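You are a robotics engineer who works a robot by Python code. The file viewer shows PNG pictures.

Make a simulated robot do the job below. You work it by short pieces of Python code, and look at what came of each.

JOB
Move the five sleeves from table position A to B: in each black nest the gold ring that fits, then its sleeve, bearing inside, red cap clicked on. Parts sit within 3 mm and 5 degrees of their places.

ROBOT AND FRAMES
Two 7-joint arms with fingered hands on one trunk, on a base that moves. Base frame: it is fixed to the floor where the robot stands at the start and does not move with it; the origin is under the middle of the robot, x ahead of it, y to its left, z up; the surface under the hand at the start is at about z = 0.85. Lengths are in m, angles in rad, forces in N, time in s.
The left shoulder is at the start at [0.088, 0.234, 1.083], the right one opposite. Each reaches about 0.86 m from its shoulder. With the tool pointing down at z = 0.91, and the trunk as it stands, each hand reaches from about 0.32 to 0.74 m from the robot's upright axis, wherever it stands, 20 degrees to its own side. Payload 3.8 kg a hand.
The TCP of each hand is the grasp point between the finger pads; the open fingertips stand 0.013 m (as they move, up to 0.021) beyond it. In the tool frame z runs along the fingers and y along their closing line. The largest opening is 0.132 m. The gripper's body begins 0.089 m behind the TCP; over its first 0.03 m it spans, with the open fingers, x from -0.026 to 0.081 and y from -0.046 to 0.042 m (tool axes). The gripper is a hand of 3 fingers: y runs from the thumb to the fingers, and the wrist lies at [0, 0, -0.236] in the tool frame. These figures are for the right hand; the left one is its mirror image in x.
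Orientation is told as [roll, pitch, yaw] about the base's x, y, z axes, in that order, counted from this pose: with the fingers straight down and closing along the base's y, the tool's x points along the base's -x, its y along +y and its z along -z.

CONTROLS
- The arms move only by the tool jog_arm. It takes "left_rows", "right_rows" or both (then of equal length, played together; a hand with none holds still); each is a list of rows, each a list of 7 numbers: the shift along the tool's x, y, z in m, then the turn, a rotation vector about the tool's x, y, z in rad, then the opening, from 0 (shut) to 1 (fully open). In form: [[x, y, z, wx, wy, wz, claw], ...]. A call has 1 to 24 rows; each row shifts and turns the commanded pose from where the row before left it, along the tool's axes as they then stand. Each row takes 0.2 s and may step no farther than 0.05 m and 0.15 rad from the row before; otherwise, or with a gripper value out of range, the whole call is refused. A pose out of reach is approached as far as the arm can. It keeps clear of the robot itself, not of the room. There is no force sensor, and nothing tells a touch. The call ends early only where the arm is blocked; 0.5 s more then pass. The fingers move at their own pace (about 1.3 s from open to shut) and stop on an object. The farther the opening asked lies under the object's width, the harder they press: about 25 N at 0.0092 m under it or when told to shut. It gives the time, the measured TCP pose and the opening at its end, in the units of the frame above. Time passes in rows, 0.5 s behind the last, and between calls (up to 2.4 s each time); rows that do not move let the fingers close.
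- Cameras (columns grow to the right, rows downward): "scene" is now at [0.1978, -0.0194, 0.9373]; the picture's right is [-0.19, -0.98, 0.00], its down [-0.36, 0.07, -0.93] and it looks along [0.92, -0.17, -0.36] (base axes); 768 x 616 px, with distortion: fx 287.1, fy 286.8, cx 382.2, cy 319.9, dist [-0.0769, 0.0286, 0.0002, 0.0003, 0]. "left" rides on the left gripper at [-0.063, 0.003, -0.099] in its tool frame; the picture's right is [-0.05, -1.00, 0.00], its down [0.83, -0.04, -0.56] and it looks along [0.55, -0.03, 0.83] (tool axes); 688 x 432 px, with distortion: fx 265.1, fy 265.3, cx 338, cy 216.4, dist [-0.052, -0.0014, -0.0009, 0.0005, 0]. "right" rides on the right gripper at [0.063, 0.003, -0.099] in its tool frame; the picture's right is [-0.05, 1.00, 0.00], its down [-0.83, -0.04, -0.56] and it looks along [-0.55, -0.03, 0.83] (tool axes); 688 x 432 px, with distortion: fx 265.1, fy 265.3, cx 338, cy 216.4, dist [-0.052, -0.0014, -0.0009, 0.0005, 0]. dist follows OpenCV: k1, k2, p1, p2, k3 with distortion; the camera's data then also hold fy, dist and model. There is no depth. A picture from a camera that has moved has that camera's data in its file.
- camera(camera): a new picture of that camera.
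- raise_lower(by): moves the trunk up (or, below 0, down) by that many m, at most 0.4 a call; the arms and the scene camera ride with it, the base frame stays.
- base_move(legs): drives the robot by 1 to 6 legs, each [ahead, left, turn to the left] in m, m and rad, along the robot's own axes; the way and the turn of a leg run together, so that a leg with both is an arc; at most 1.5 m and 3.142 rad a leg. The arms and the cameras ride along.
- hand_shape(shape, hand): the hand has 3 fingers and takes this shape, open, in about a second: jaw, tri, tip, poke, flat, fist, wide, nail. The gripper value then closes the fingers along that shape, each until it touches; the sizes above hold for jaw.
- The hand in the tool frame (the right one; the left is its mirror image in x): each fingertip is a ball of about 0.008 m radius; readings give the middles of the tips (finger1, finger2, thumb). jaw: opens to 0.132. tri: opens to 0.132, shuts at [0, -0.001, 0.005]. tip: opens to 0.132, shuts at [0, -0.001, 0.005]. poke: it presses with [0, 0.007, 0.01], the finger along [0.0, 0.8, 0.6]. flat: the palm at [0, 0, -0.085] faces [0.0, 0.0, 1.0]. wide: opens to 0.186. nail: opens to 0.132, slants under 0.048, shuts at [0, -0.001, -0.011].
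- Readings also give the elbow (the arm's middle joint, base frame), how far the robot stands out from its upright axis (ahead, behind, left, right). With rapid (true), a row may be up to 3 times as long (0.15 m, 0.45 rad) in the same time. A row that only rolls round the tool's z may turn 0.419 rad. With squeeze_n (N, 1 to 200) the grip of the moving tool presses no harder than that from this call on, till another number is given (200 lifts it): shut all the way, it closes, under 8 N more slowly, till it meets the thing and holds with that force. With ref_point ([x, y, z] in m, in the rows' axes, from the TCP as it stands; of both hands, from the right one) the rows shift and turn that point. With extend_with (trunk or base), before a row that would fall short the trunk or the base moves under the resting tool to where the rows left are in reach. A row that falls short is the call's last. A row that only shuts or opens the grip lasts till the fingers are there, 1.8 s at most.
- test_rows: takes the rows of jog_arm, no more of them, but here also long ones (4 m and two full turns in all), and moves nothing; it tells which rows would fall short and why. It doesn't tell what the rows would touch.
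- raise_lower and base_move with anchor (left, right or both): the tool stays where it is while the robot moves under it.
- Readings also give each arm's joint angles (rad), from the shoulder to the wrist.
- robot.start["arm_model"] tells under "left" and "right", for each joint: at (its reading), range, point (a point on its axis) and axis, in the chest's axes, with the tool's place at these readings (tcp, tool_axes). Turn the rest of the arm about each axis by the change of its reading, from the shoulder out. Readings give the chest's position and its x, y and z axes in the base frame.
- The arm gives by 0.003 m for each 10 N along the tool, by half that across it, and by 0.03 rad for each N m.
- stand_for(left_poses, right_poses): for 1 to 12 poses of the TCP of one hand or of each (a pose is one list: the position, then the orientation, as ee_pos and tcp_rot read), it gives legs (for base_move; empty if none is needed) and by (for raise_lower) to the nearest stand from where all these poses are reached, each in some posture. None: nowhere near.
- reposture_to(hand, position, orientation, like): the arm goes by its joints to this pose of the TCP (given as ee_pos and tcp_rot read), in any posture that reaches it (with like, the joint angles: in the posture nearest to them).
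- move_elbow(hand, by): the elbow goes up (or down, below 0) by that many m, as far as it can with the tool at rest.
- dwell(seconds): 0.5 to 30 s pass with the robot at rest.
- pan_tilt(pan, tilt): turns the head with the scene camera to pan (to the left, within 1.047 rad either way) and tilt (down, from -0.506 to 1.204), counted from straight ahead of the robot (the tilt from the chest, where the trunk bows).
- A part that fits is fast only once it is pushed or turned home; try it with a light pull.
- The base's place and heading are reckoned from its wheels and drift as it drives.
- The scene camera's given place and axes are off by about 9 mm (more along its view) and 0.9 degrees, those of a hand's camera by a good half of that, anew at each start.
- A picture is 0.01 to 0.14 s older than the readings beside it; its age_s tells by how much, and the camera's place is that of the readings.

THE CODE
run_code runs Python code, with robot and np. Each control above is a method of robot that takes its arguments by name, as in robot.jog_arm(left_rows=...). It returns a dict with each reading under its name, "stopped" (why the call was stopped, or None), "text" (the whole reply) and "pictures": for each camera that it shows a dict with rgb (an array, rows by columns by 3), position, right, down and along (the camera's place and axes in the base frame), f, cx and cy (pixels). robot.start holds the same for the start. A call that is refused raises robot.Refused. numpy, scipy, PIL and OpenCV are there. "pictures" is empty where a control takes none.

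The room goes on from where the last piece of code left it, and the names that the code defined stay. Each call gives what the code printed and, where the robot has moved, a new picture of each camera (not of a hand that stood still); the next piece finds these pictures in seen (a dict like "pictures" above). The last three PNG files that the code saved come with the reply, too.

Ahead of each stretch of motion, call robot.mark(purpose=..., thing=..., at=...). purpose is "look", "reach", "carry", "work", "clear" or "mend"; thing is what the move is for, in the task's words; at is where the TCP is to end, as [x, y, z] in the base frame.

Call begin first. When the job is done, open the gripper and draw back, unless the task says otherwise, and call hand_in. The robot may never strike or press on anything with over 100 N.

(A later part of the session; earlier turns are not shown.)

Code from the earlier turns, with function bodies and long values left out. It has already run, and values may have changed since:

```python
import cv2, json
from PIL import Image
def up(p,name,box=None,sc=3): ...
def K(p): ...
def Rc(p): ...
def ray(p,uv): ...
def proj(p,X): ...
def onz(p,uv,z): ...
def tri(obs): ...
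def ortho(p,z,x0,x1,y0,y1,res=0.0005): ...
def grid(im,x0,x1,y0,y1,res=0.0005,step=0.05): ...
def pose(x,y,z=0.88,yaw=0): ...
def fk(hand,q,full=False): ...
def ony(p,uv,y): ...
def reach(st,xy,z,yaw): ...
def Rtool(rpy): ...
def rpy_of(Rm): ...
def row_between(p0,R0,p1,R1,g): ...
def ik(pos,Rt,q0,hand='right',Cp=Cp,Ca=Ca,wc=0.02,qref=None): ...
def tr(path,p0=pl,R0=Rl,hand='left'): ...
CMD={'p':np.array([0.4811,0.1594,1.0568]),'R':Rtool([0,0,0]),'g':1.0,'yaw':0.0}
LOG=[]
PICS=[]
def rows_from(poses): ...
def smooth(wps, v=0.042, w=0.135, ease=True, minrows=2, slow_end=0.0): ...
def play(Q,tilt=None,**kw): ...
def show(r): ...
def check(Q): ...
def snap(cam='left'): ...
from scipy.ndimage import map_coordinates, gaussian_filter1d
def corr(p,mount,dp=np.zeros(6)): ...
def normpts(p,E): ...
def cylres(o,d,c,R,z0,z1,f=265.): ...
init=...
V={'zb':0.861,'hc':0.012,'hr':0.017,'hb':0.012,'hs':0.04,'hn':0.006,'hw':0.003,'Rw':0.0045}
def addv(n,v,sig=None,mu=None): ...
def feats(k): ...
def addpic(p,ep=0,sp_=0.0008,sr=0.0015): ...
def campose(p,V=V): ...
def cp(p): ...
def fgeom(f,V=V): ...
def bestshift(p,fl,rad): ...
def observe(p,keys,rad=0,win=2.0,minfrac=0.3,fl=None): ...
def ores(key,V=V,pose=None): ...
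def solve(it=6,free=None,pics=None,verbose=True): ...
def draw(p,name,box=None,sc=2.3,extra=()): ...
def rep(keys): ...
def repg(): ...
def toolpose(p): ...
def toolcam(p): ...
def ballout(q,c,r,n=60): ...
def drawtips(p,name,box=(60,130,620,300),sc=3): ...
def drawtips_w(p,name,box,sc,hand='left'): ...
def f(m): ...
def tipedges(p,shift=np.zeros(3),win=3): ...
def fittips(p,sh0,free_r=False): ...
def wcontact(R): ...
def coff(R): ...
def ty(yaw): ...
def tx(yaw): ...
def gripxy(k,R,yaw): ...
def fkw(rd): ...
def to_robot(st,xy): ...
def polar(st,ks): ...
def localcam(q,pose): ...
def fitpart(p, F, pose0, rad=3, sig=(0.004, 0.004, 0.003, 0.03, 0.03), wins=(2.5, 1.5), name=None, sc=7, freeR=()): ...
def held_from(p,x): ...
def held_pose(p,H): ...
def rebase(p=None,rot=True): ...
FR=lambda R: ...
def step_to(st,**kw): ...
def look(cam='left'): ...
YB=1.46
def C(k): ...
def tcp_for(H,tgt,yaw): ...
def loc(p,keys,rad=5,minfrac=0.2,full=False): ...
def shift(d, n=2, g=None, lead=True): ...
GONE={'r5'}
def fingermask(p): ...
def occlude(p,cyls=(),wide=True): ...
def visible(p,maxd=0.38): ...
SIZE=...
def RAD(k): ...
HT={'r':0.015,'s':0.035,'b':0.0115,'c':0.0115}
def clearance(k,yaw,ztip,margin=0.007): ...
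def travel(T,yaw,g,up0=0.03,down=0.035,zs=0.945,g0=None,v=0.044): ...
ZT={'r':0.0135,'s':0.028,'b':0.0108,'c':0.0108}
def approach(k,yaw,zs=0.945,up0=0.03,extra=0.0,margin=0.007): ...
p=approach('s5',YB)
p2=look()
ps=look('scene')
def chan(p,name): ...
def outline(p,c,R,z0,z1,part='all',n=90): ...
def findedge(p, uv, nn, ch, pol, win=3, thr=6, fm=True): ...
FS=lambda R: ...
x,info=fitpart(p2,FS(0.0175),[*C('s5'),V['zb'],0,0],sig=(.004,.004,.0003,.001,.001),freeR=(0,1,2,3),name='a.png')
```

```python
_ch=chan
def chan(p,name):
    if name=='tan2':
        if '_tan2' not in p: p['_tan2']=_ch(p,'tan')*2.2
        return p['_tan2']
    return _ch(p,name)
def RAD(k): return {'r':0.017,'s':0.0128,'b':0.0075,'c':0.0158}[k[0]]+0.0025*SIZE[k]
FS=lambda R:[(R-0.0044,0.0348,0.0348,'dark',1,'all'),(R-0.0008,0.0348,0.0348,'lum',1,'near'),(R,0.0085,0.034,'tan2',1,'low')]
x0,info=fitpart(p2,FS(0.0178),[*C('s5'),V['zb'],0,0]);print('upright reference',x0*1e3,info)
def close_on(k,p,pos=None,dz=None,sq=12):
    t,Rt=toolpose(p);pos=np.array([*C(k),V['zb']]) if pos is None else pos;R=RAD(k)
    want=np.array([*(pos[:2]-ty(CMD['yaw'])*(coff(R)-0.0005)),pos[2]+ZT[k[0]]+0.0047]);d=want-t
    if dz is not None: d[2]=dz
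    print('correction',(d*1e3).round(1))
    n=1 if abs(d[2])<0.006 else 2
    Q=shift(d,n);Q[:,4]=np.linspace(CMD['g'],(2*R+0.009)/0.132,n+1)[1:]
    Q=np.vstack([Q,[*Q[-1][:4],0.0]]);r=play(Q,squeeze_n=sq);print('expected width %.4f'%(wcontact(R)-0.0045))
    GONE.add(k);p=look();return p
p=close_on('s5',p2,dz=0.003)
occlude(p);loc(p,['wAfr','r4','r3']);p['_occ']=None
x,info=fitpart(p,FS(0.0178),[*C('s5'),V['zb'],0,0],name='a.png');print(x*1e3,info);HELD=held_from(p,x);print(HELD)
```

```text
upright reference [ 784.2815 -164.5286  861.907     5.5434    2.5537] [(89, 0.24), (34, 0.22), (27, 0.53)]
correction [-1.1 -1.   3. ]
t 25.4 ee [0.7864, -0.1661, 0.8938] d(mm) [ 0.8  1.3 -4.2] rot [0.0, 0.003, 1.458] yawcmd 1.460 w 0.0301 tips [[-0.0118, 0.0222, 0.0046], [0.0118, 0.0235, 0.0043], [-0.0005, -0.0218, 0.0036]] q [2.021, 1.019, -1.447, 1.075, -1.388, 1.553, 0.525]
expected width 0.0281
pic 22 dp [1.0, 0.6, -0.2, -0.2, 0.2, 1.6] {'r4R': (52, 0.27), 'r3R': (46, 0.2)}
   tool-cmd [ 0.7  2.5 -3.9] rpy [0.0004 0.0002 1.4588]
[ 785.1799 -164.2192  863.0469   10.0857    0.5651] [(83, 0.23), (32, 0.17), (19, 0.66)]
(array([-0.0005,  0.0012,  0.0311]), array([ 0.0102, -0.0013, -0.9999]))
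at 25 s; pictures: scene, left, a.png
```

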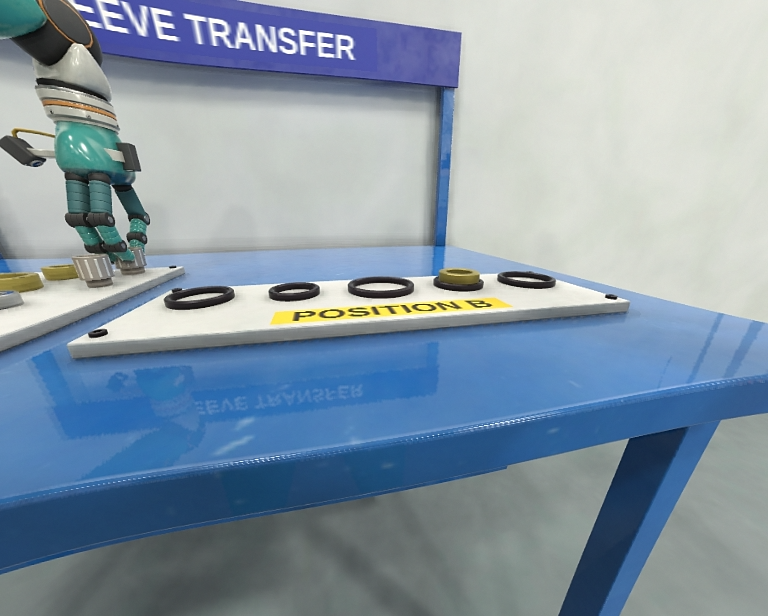

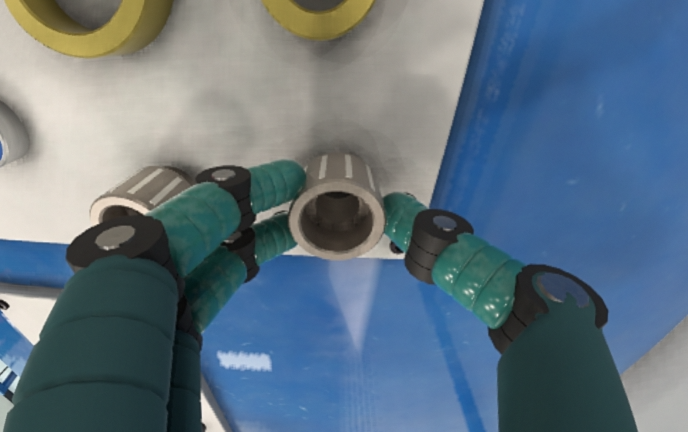

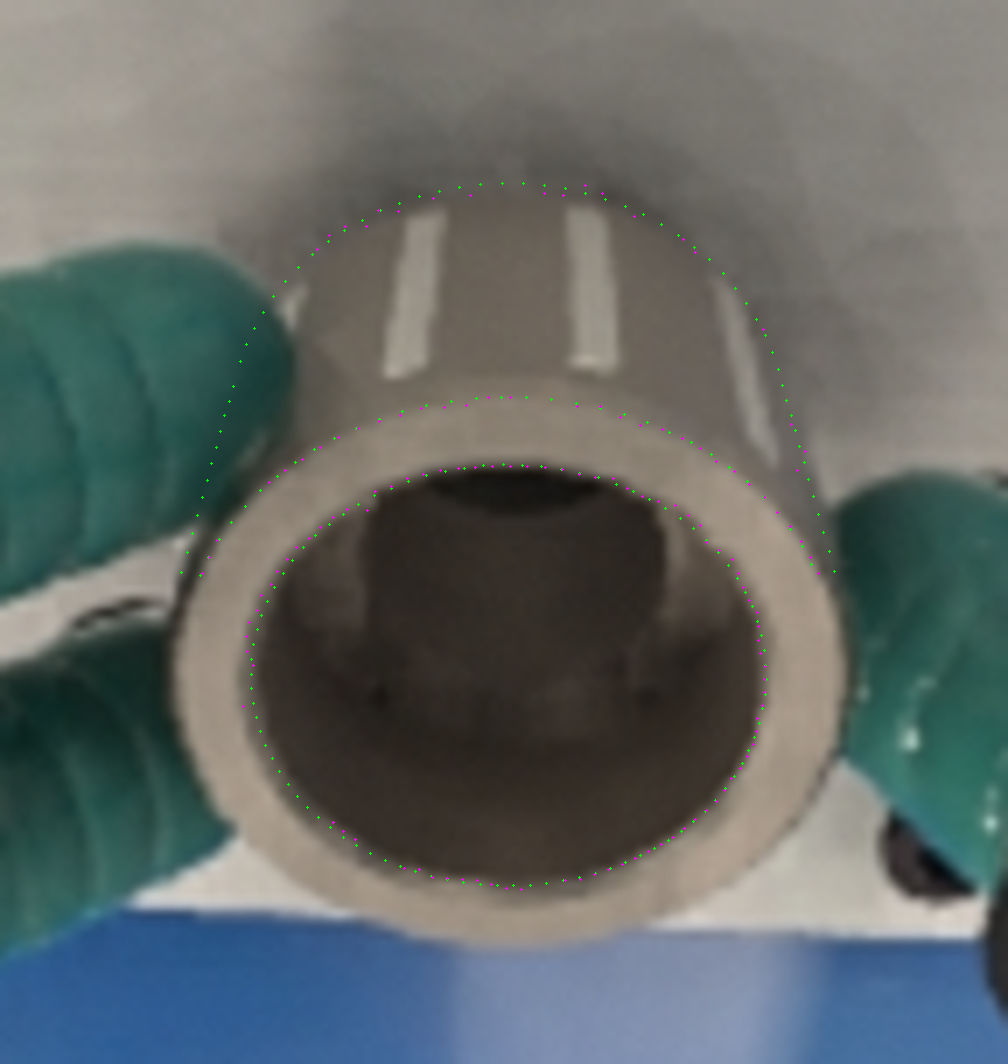

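```python
NAME={'r':'gold ring','s':'sleeve','b':'bearing','c':'red cap'}
ERRB=np.array([0.0003,0.0005,0.0])
BK=['n1','n2','n3','n4','n5','wBnl','wBnr','wBfl','wBfr']
STACK={'n4':[(0.022,0,0.015)]}
def stackcyls(): return [(C(n),R,V['zb']+a,V['zb']+b) for n,L in STACK.items() for R,a,b in L]
def heldcyl(p,k):
    x=held_pose(p,HELD);return (x[:2],RAD(k)+0.001,x[2],x[2]+HT[k[0]])
def locB(p,k=None,rad=5,extra=()):
    q=cp(p);cy=[(c,R+0.0008,max(a,V['zb']+0.0055),b) for c,R,a,b in stackcyls()]+([heldcyl(p,k)] if k else [])
    occlude(p,cy,wide=False);ks=[]
    for b in BK+list(extra):
        u=proj(q,[*C(b),V['zb']+0.004])[0]
        if 0<u[0]<688 and (-75 if b[0]=='n' else 5)<u[1]<425 and (b[0]=='n' or p['_fm2'][int(u[1]),int(u[0])]==0): ks.append(b)
    loc(p,ks,rad=rad,minfrac=0.15);p['_occ']=None
def carry(k,xy,zbot,yaw,zs=0.955,up0=0.03,down=0.02,err=None):
    T=tcp_for(HELD,[*xy,V['zb']+zbot],yaw)-(ERRB if err is None else err)
    Q=travel(T,yaw,0,up0=up0,down=down,zs=zs,v=0.04);bad=check(Q);print(len(Q),'rows',bad);assert bad is None
    robot.mark(purpose='carry',thing=NAME[k[0]],at=[round(float(v),3) for v in T])
    r=play(Q);p=look();locB(p,k);return p
def measure(p,k,F,xy,name='a.png',pose0=None,**kw):
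    x,info=fitpart(p,F,held_pose(p,HELD) if pose0 is None else pose0,name=name,**kw);e=x[:3]-[*xy,V['zb']];H=held_from(p,x)
    print(info,'part-target',(e*1e3).round(2),'tilt',(x[3:5]*1e3).round(0),'in tool',(H[0]*1e3).round(1),(H[1][:2]*1e3).round(0));return x,e
def side(n,name='b.png',sc=13):
    ps=look('scene');u=proj(cp(ps),[*C(n),V['zb']+0.022])[0].round().astype(int);up(ps,name,(u[0]-50,u[1]-42,u[0]+50,u[1]+35),sc);return ps
RINGXY={'n4':C('n4')+[-0.00035,-0.0002]}
p=carry('s5',RINGXY['n4'],0.021,YB,zs=0.96)
x,e=measure(p,'s5',FS(0.0178),RINGXY['n4']);ps=side('n4');draw(p,'c.png',(200,0,480,380),3.3)
```

```text
15 rows None
t 28.9 ee [0.5656, -0.564, 0.9143] d(mm) [1.4 0.8 0.2] rot [0.0, 0.001, 1.458] yawcmd 1.460 w 0.0294 tips [[-0.0124, 0.0212, 0.0048], [0.0116, 0.0222, 0.0041], [-0.0001, -0.0221, 0.0041]] q [2.29, 0.232, -1.428, 1.068, -1.318, 1.543, 1.347]
pic 23 dp [-0.0, -0.5, 0.1, -0.5, -0.0, 0.3] {'n3R': (39, 0.08), 'n4R': (63, 0.18), 'n5R': (92, 0.15), 'wBfrw': (22, 0.11)}
   tool-cmd [ 1.8  0.2 -0. ] rpy [0.0001 0.0022 1.4582]
[(92, 0.25), (13, 0.28), (11, 0.39)] part-target [ 1.82 -0.8  20.56] tilt [0. 8.] in tool [-0.1  0.8 31.5] [ 2. -8.]
at 29 s; pictures: scene, left, a.png, b.png, c.png
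```

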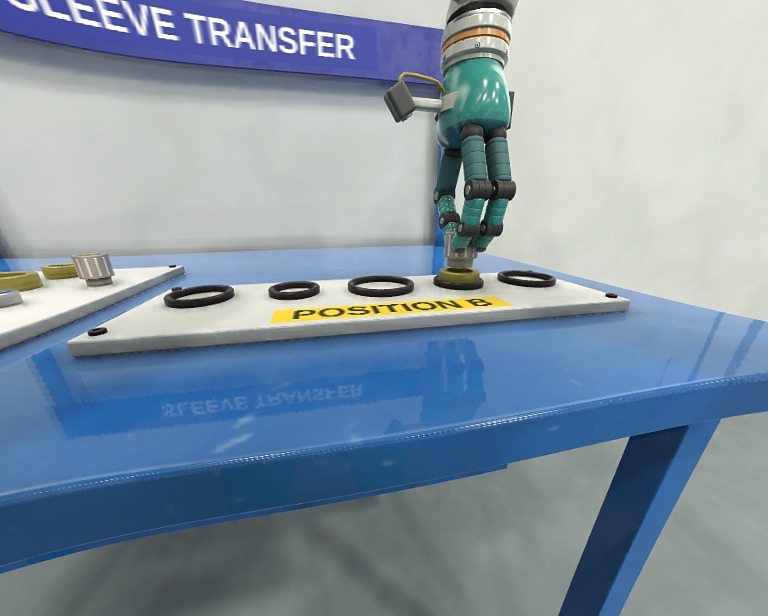

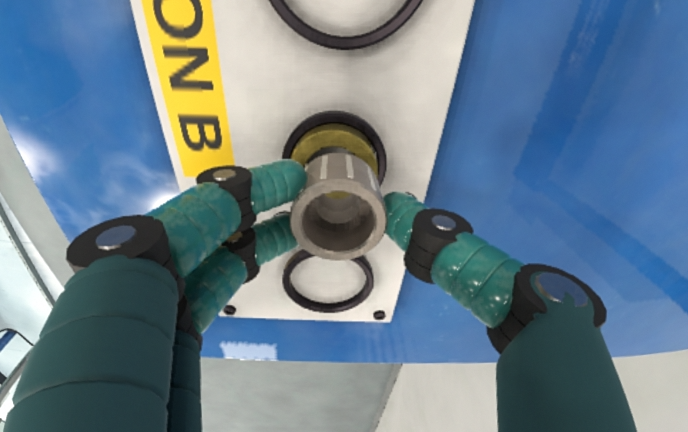

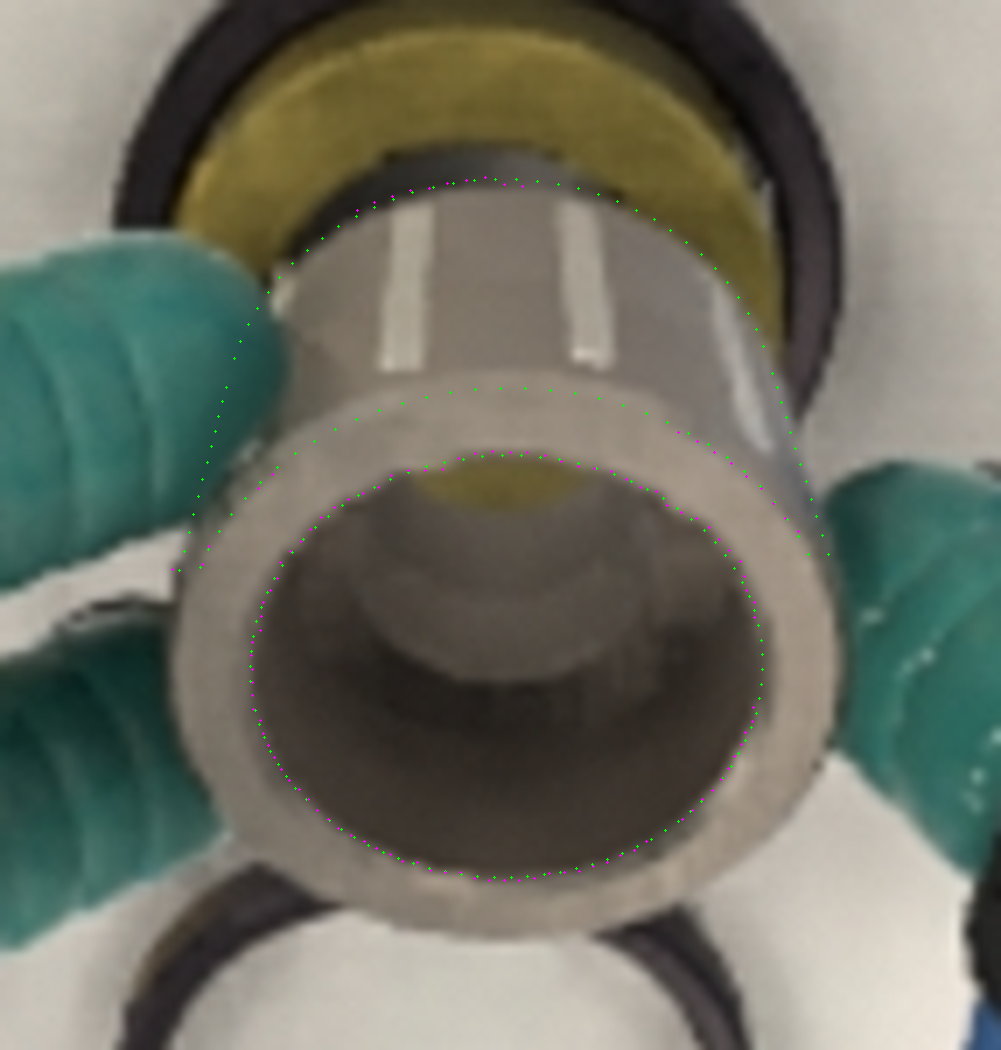

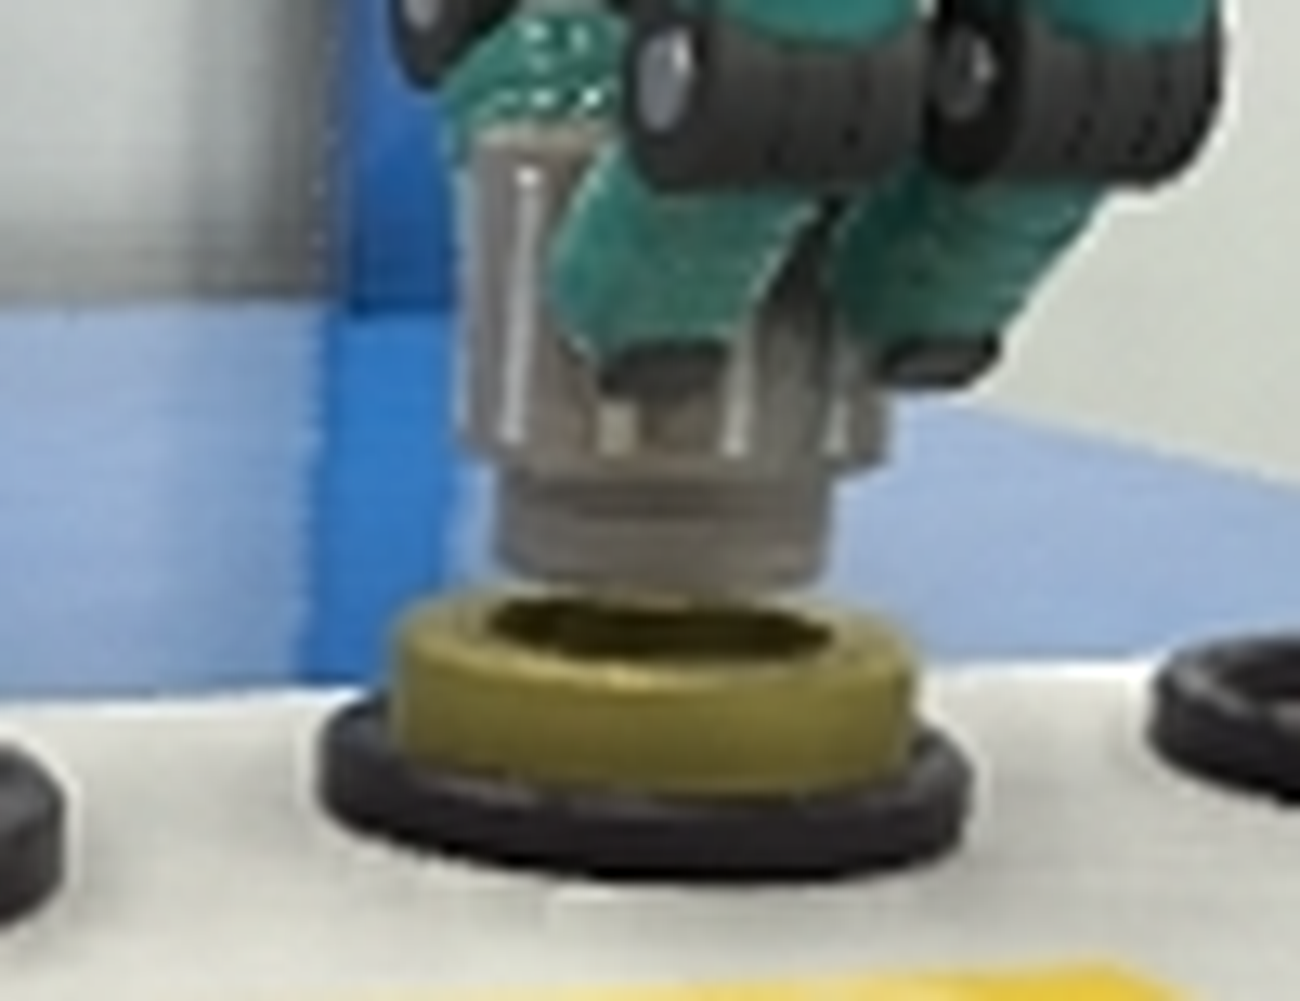

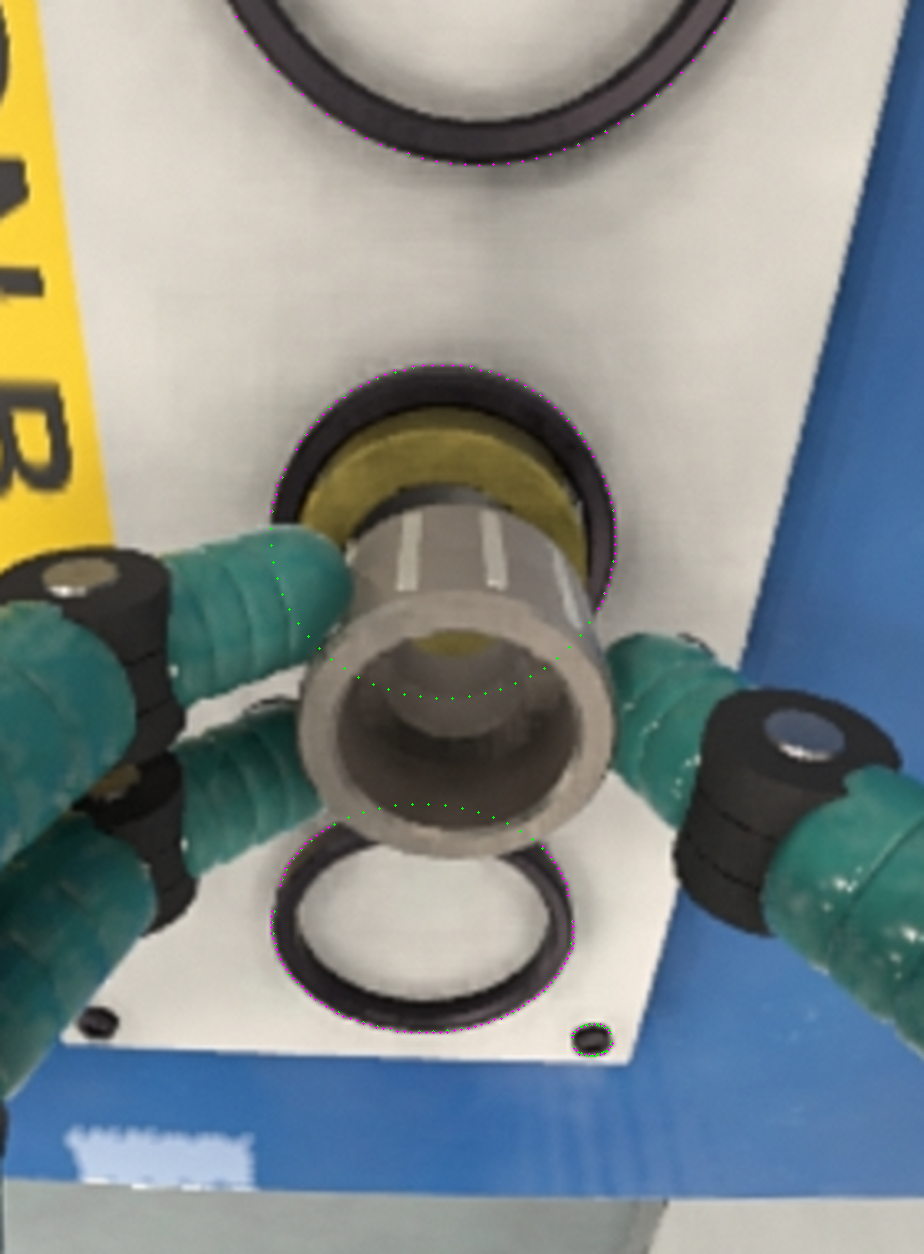

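```python
def insert(e,z_end,first=0.002,rows=3):
    P=CMD['p'].copy();dz=z_end-e[2];Q=[[P[0]-e[0],P[1]-e[1],P[2]-first,CMD['yaw'],0]]
    for i in range(1,rows+1): Q.append([P[0]-e[0],P[1]-e[1],P[2]-first+(dz+first)*i/rows,CMD['yaw'],0])
    return play(np.array(Q))
HELD=held_from(p,x)
r=insert(e,0.005)
p=look();locB(p,'s5');x,e=measure(p,'s5',FS(0.0178),RINGXY['n4']);ps=side('n4')
```

```text
t 30.1 ee [0.5638, -0.5636, 0.8986] d(mm) [1.5 0.4 0.1] rot [-0.002, 0.004, 1.459] yawcmd 1.460 w 0.0292 tips [[-0.0124, 0.0212, 0.0048], [0.0125, 0.0222, 0.0038], [-0.0001, -0.0221, 0.0041]] q [2.269, 0.237, -1.44, 1.103, -1.333, 1.517, 1.368]
pic 25 dp [-0.8, 0.1, 0.1, -0.1, 0.4, -0.3] {'n3R': (39, 0.09), 'n4R': (53, 0.17), 'n5R': (111, 0.15), 'wBfrw': (23, 0.14)}
   tool-cmd [0.7 0.7 0.7] rpy [-0.0023  0.0026  1.4584]
[(93, 0.17), (10, 0.19)] part-target [-0.86 -0.26  5.7 ] tilt [-13.  12.] in tool [ 0.7  0.6 31.6] [-11. -13.]
at 30 s; pictures: scene, left, a.png, b.png
```

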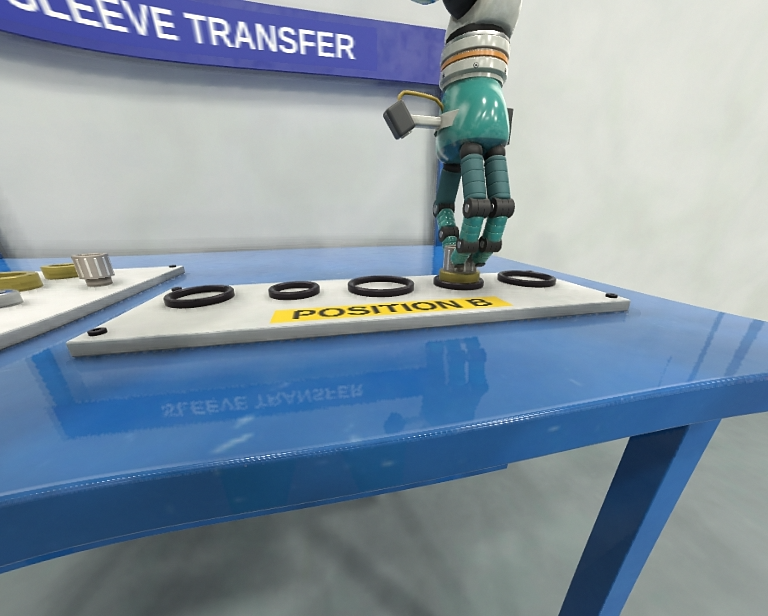

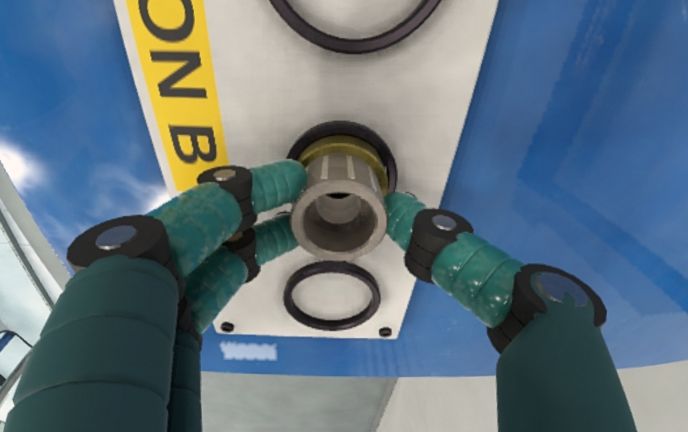

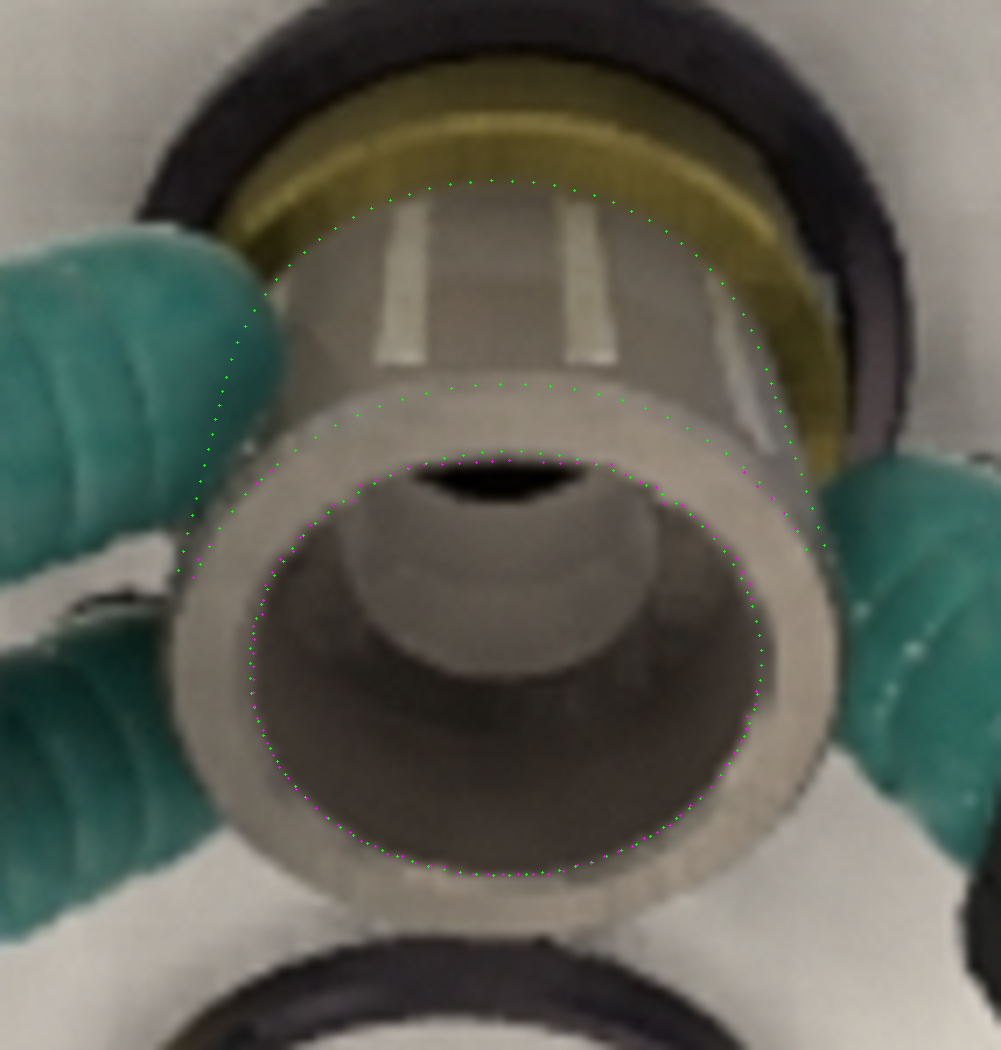

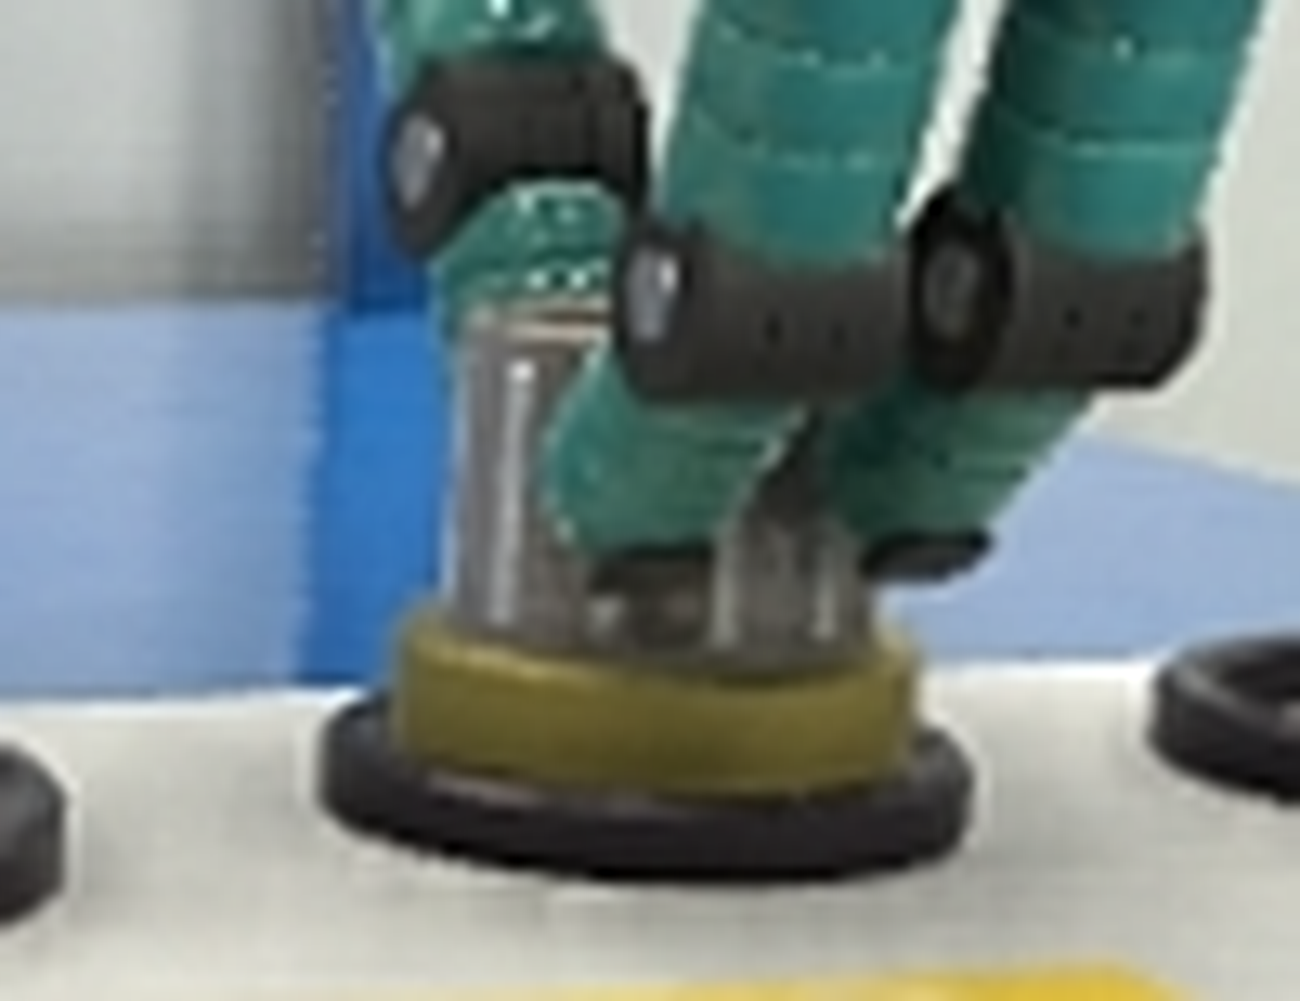

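```python
def release(k,dz=0.0,extra=0.012):
    P=CMD['p']+[0,0,dz];robot.mark(purpose='clear',thing=NAME[k[0]],at=[round(float(v),3) for v in P+[0,0,0.03]])
    go=(2*RAD(k)+extra)/0.132;Q=([[*P,CMD['yaw'],0]] if abs(dz)>0.0003 else [])+[[*P,CMD['yaw'],go]]
    r=play(np.array(Q));p=look();return p
p=release('s5');STACK['n4'].append((0.0178,0.015,0.040));locB(p)
FS2=lambda R:[(R-0.0044,0.0348,0.0348,'dark',1,'all'),(R-0.0008,0.0348,0.0348,'lum',1,'near'),(R,0.0100,0.034,'gold',-1,'near')]
x,e=measure(p,'s5',FS2(0.0178),C('n4'),pose0=[*C('n4'),V['zb']+0.005,0,0]);ps=side('n4')
x,e=measure(p,'s5',FS2(0.0178),C('n4'),pose0=[*C('n4'),V['zb']+0.005,0,0],sig=(.004,.004,.002,.001,.001))
for yw in np.arange(0.4,2.7,0.25): print(round(yw,2),clearance('b1',yw,0.0108),end=' ')
```

```text
t 31.2 ee [0.5631, -0.5626, 0.8983] d(mm) [ 0.8  1.4 -0.2] rot [0.0, 0.004, 1.459] yawcmd 1.460 w 0.0482 tips [[-0.0117, 0.0314, 0.0055], [0.0119, 0.0321, 0.0049], [-0.0004, -0.0334, 0.004]] q [2.267, 0.236, -1.44, 1.103, -1.333, 1.517, 1.37]
pic 27 dp [-0.2, 0.1, -1.3, -0.3, -0.9, 0.6] {'n3R': (39, 0.11), 'n4R': (78, 0.13), 'n5R': (119, 0.14), 'wBnrw': (22, 0.14), 'wBfrw': (23, 0.14)}
   tool-cmd [-0.2  0.9  0.2] rpy [-0.0003  0.0002  1.4578]
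[(96, 0.2), (16, 0.14), (35, 0.18)] part-target [-1.05  0.47  6.3 ] tilt [8. 8.] in tool [-0.1 -0.4 30.4] [ 8. -9.]
[(96, 0.2), (16, 0.15), (34, 0.18)] part-target [-1.    0.45  6.3 ] tilt [8. 6.] in tool [-0.1 -0.5 30.4] [ 7. -7.]
0.4 (0.0243, 'c1') 0.65 (0.0152, 'c1') 0.9 (0.0067, 'c1') 1.15 (0.0, 'c1') 1.4 (-0.0027, 'c1') 1.65 (-0.0019, 'c1') 1.9 (0.0028, 'c1') 2.15 (0.01, 'c2') 2.4 (0.0071, 'c2') 2.65 (0.0078, 'c2')
at 31 s; pictures: scene, left, b.png, a.png
```

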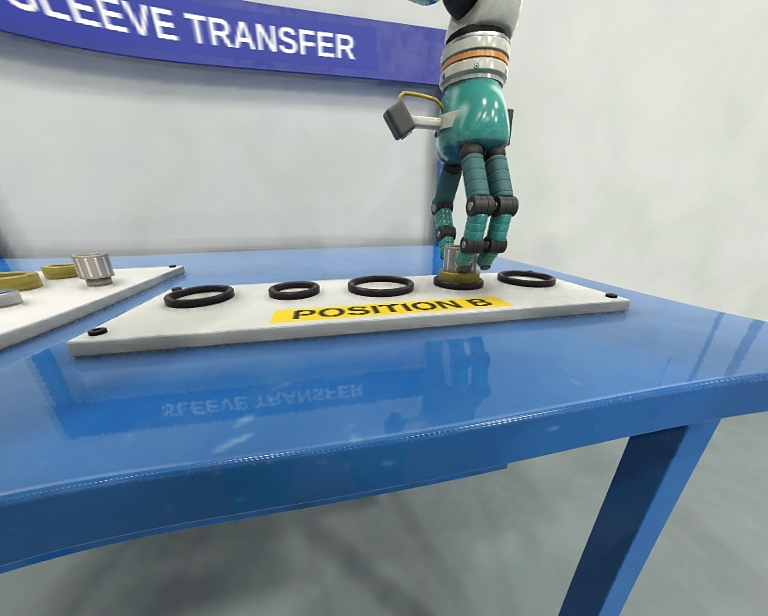

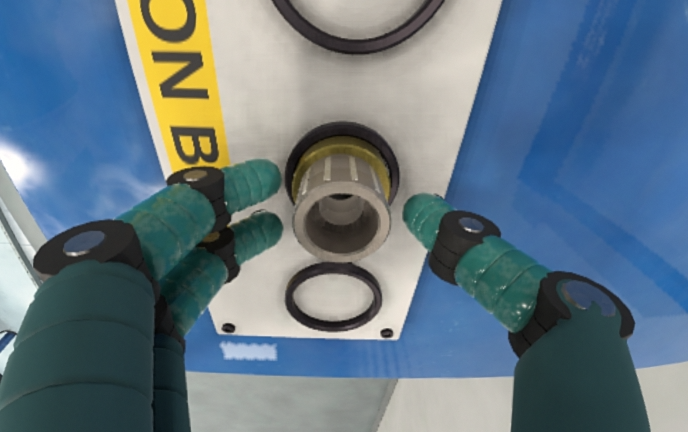

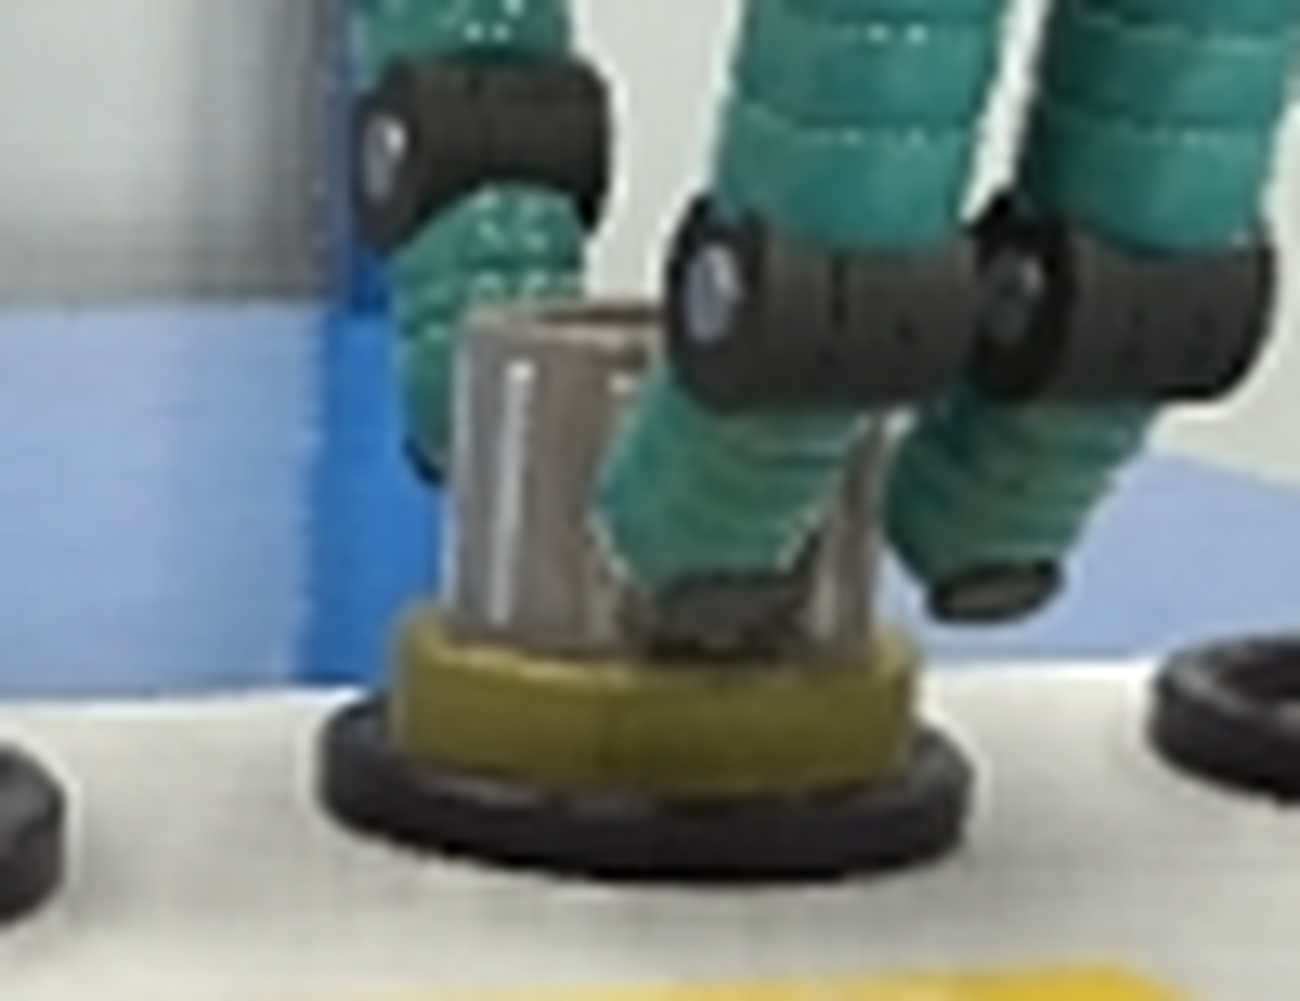

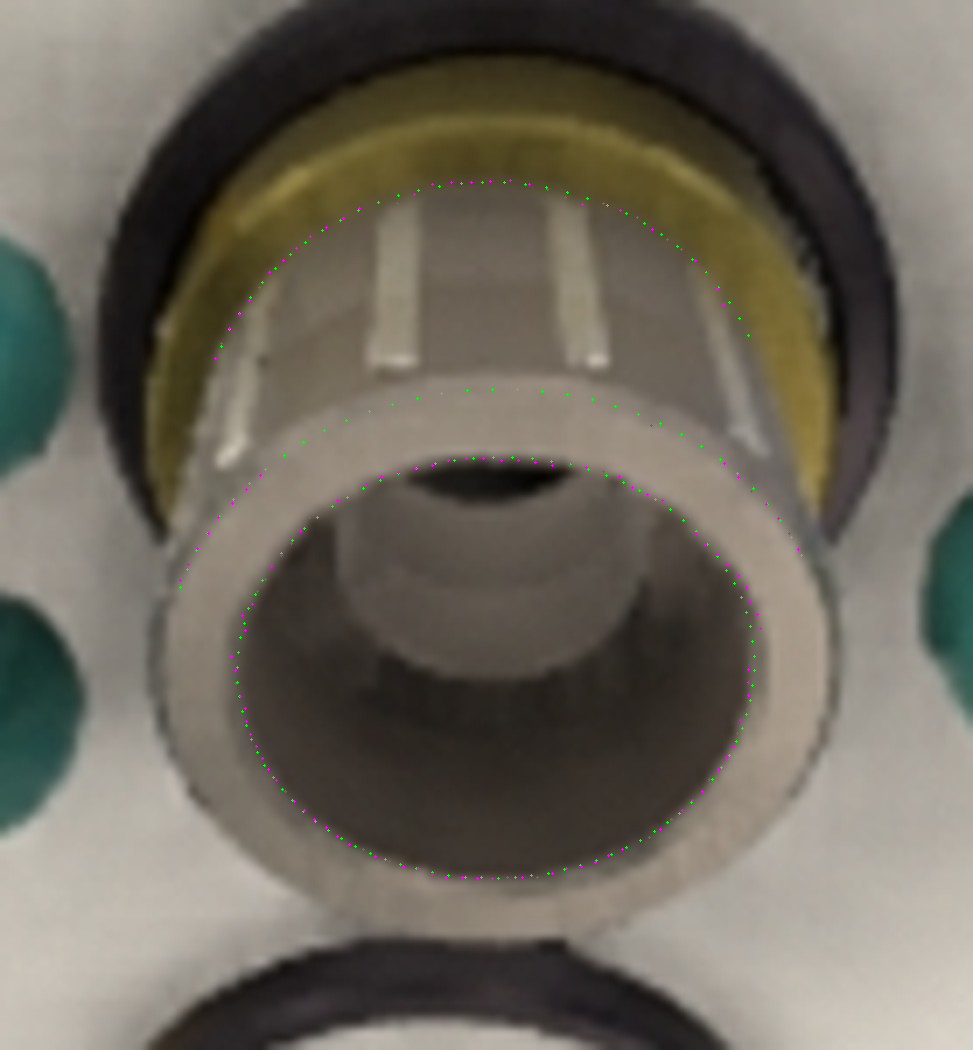

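```python
def locS(ps):
    occlude(ps,[(c,R+0.001,max(a,V['zb']+0.0055),b) for c,R,a,b in stackcyls()],wide=False);pre='p%d.'%ps['i']
    for rd_,win in((2,2),(0,1.5)):
        observe(ps,['n1','n2','n3','n4','n5','wBnl','wBnr'],rad=rd_,win=win,minfrac=0.2);solve(4,free=lambda n:n.startswith(pre),pics=[ps['i']],verbose=False)
    ps['_occ']=None
def overlay(ps,n,circles,name,sc=13,box=None):
    q=cp(ps);u=proj(q,[*C(n),V['zb']+0.026])[0].round().astype(int);box=box or (u[0]-42,u[1]-38,u[0]+42,u[1]+38)
    im=np.array(Image.fromarray(ps['rgb']).crop(box).resize(((box[2]-box[0])*sc,(box[3]-box[1])*sc),Image.BICUBIC))
    for c,R,z in circles:
        for a in outline(q,np.array(c),R,V['zb']+z,V['zb']+z,'low',48)[0]: cv2.circle(im,tuple(int(round(v)) for v in (a+0.5-box[:2])*sc-0.5),2,(255,0,255),-1)
    Image.fromarray(im).save(name)
locS(PICS[24]);locS(ps)
c=RINGXY['n4']+[0.00182,-0.0008]
overlay(PICS[24],'n4',[(c,0.0135,0.0206),(c,0.0178,0.0206+0.009),(c,0.0178,0.0206+0.0348),(RINGXY['n4'],0.022,0.015)],'a.png')
c=C('n4')+[-0.0008,0.0002]
overlay(ps,'n4',[(c,0.0178,0.015),(c,0.0178,0.041)],'b.png')
```

```text
at 31 s; pictures: a.png, b.png
```

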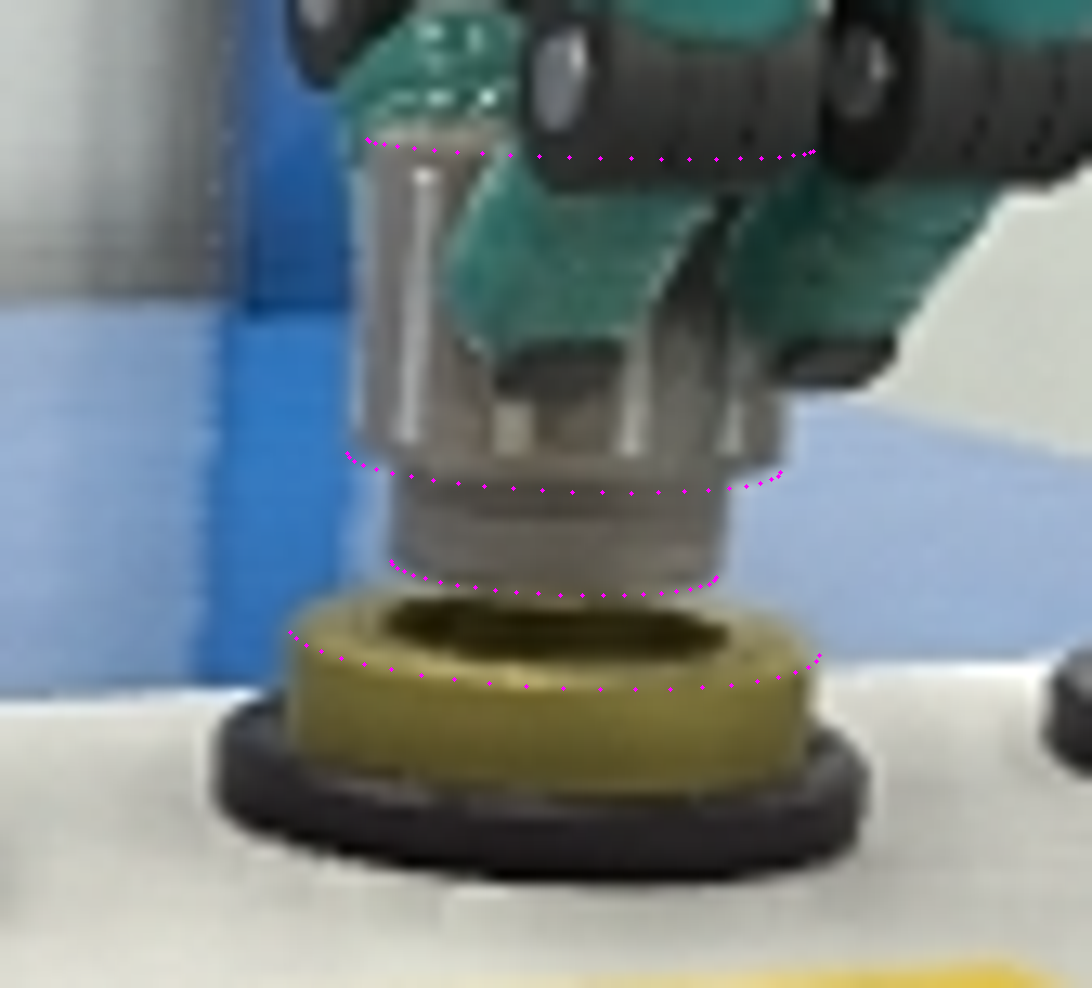

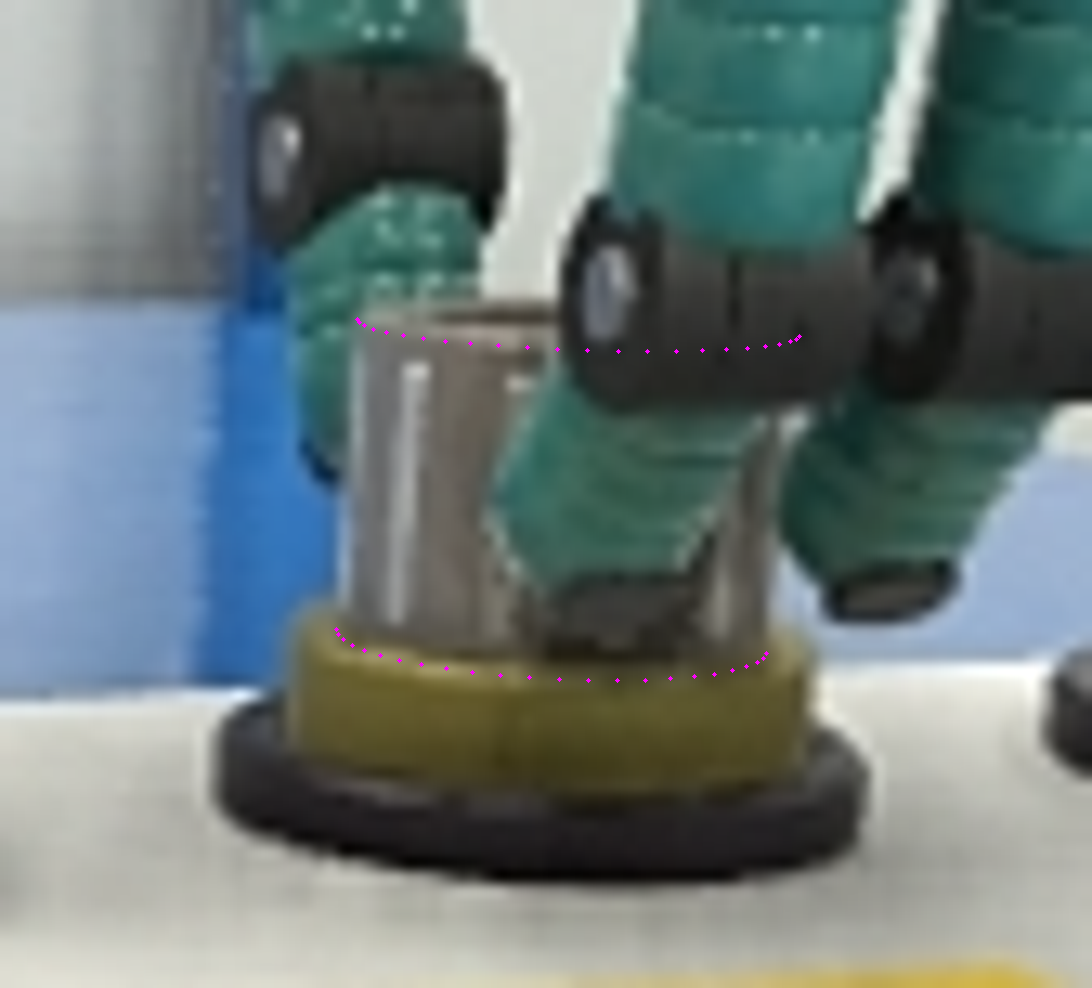

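```python
SLXY={'n4':C('n4')+[-0.00077,0.0002]}
HT.update(r=0.016,b=0.012,c=0.012)
p=approach('b1',0.8,extra=0.011,zs=0.94);draw(p,'a.png');up(p,'b.png',(270,120,410,260),8)
```

```text
clearance (0.0098, 'c1')
22 rows None
t 36.0 ee [0.6008, 0.2182, 0.8842] d(mm) [-0.2 -1.6 -4.3] rot [0.0, 0.006, 0.8] yawcmd 0.800 w 0.0383 tips [[-0.012, 0.0281, 0.0056], [0.012, 0.0275, 0.0045], [-0.0003, -0.0291, 0.0046]] q [1.695, 1.979, -1.471, 1.438, -1.229, 1.395, -0.798]
pic 29 dp [-0.4, 2.8, 0.2, 1.9, -0.3, 0.4] {'r1R': (85, 0.19), 'r3R': (37, 0.26), 'c1R': (133, 0.2), 'c2R': (128, 0.21), 'b1R': (110, 0.14), 'b1i': (80, 0.24), 's3R': (23, 0.22)}
   tool-cmd [ 0.2  1.5 -4.2] rpy [-0.0007  0.0026  0.7982]
part in tool [ 1.2  0.6 22.3]
at 36 s; pictures: scene, left, a.png, b.png
```

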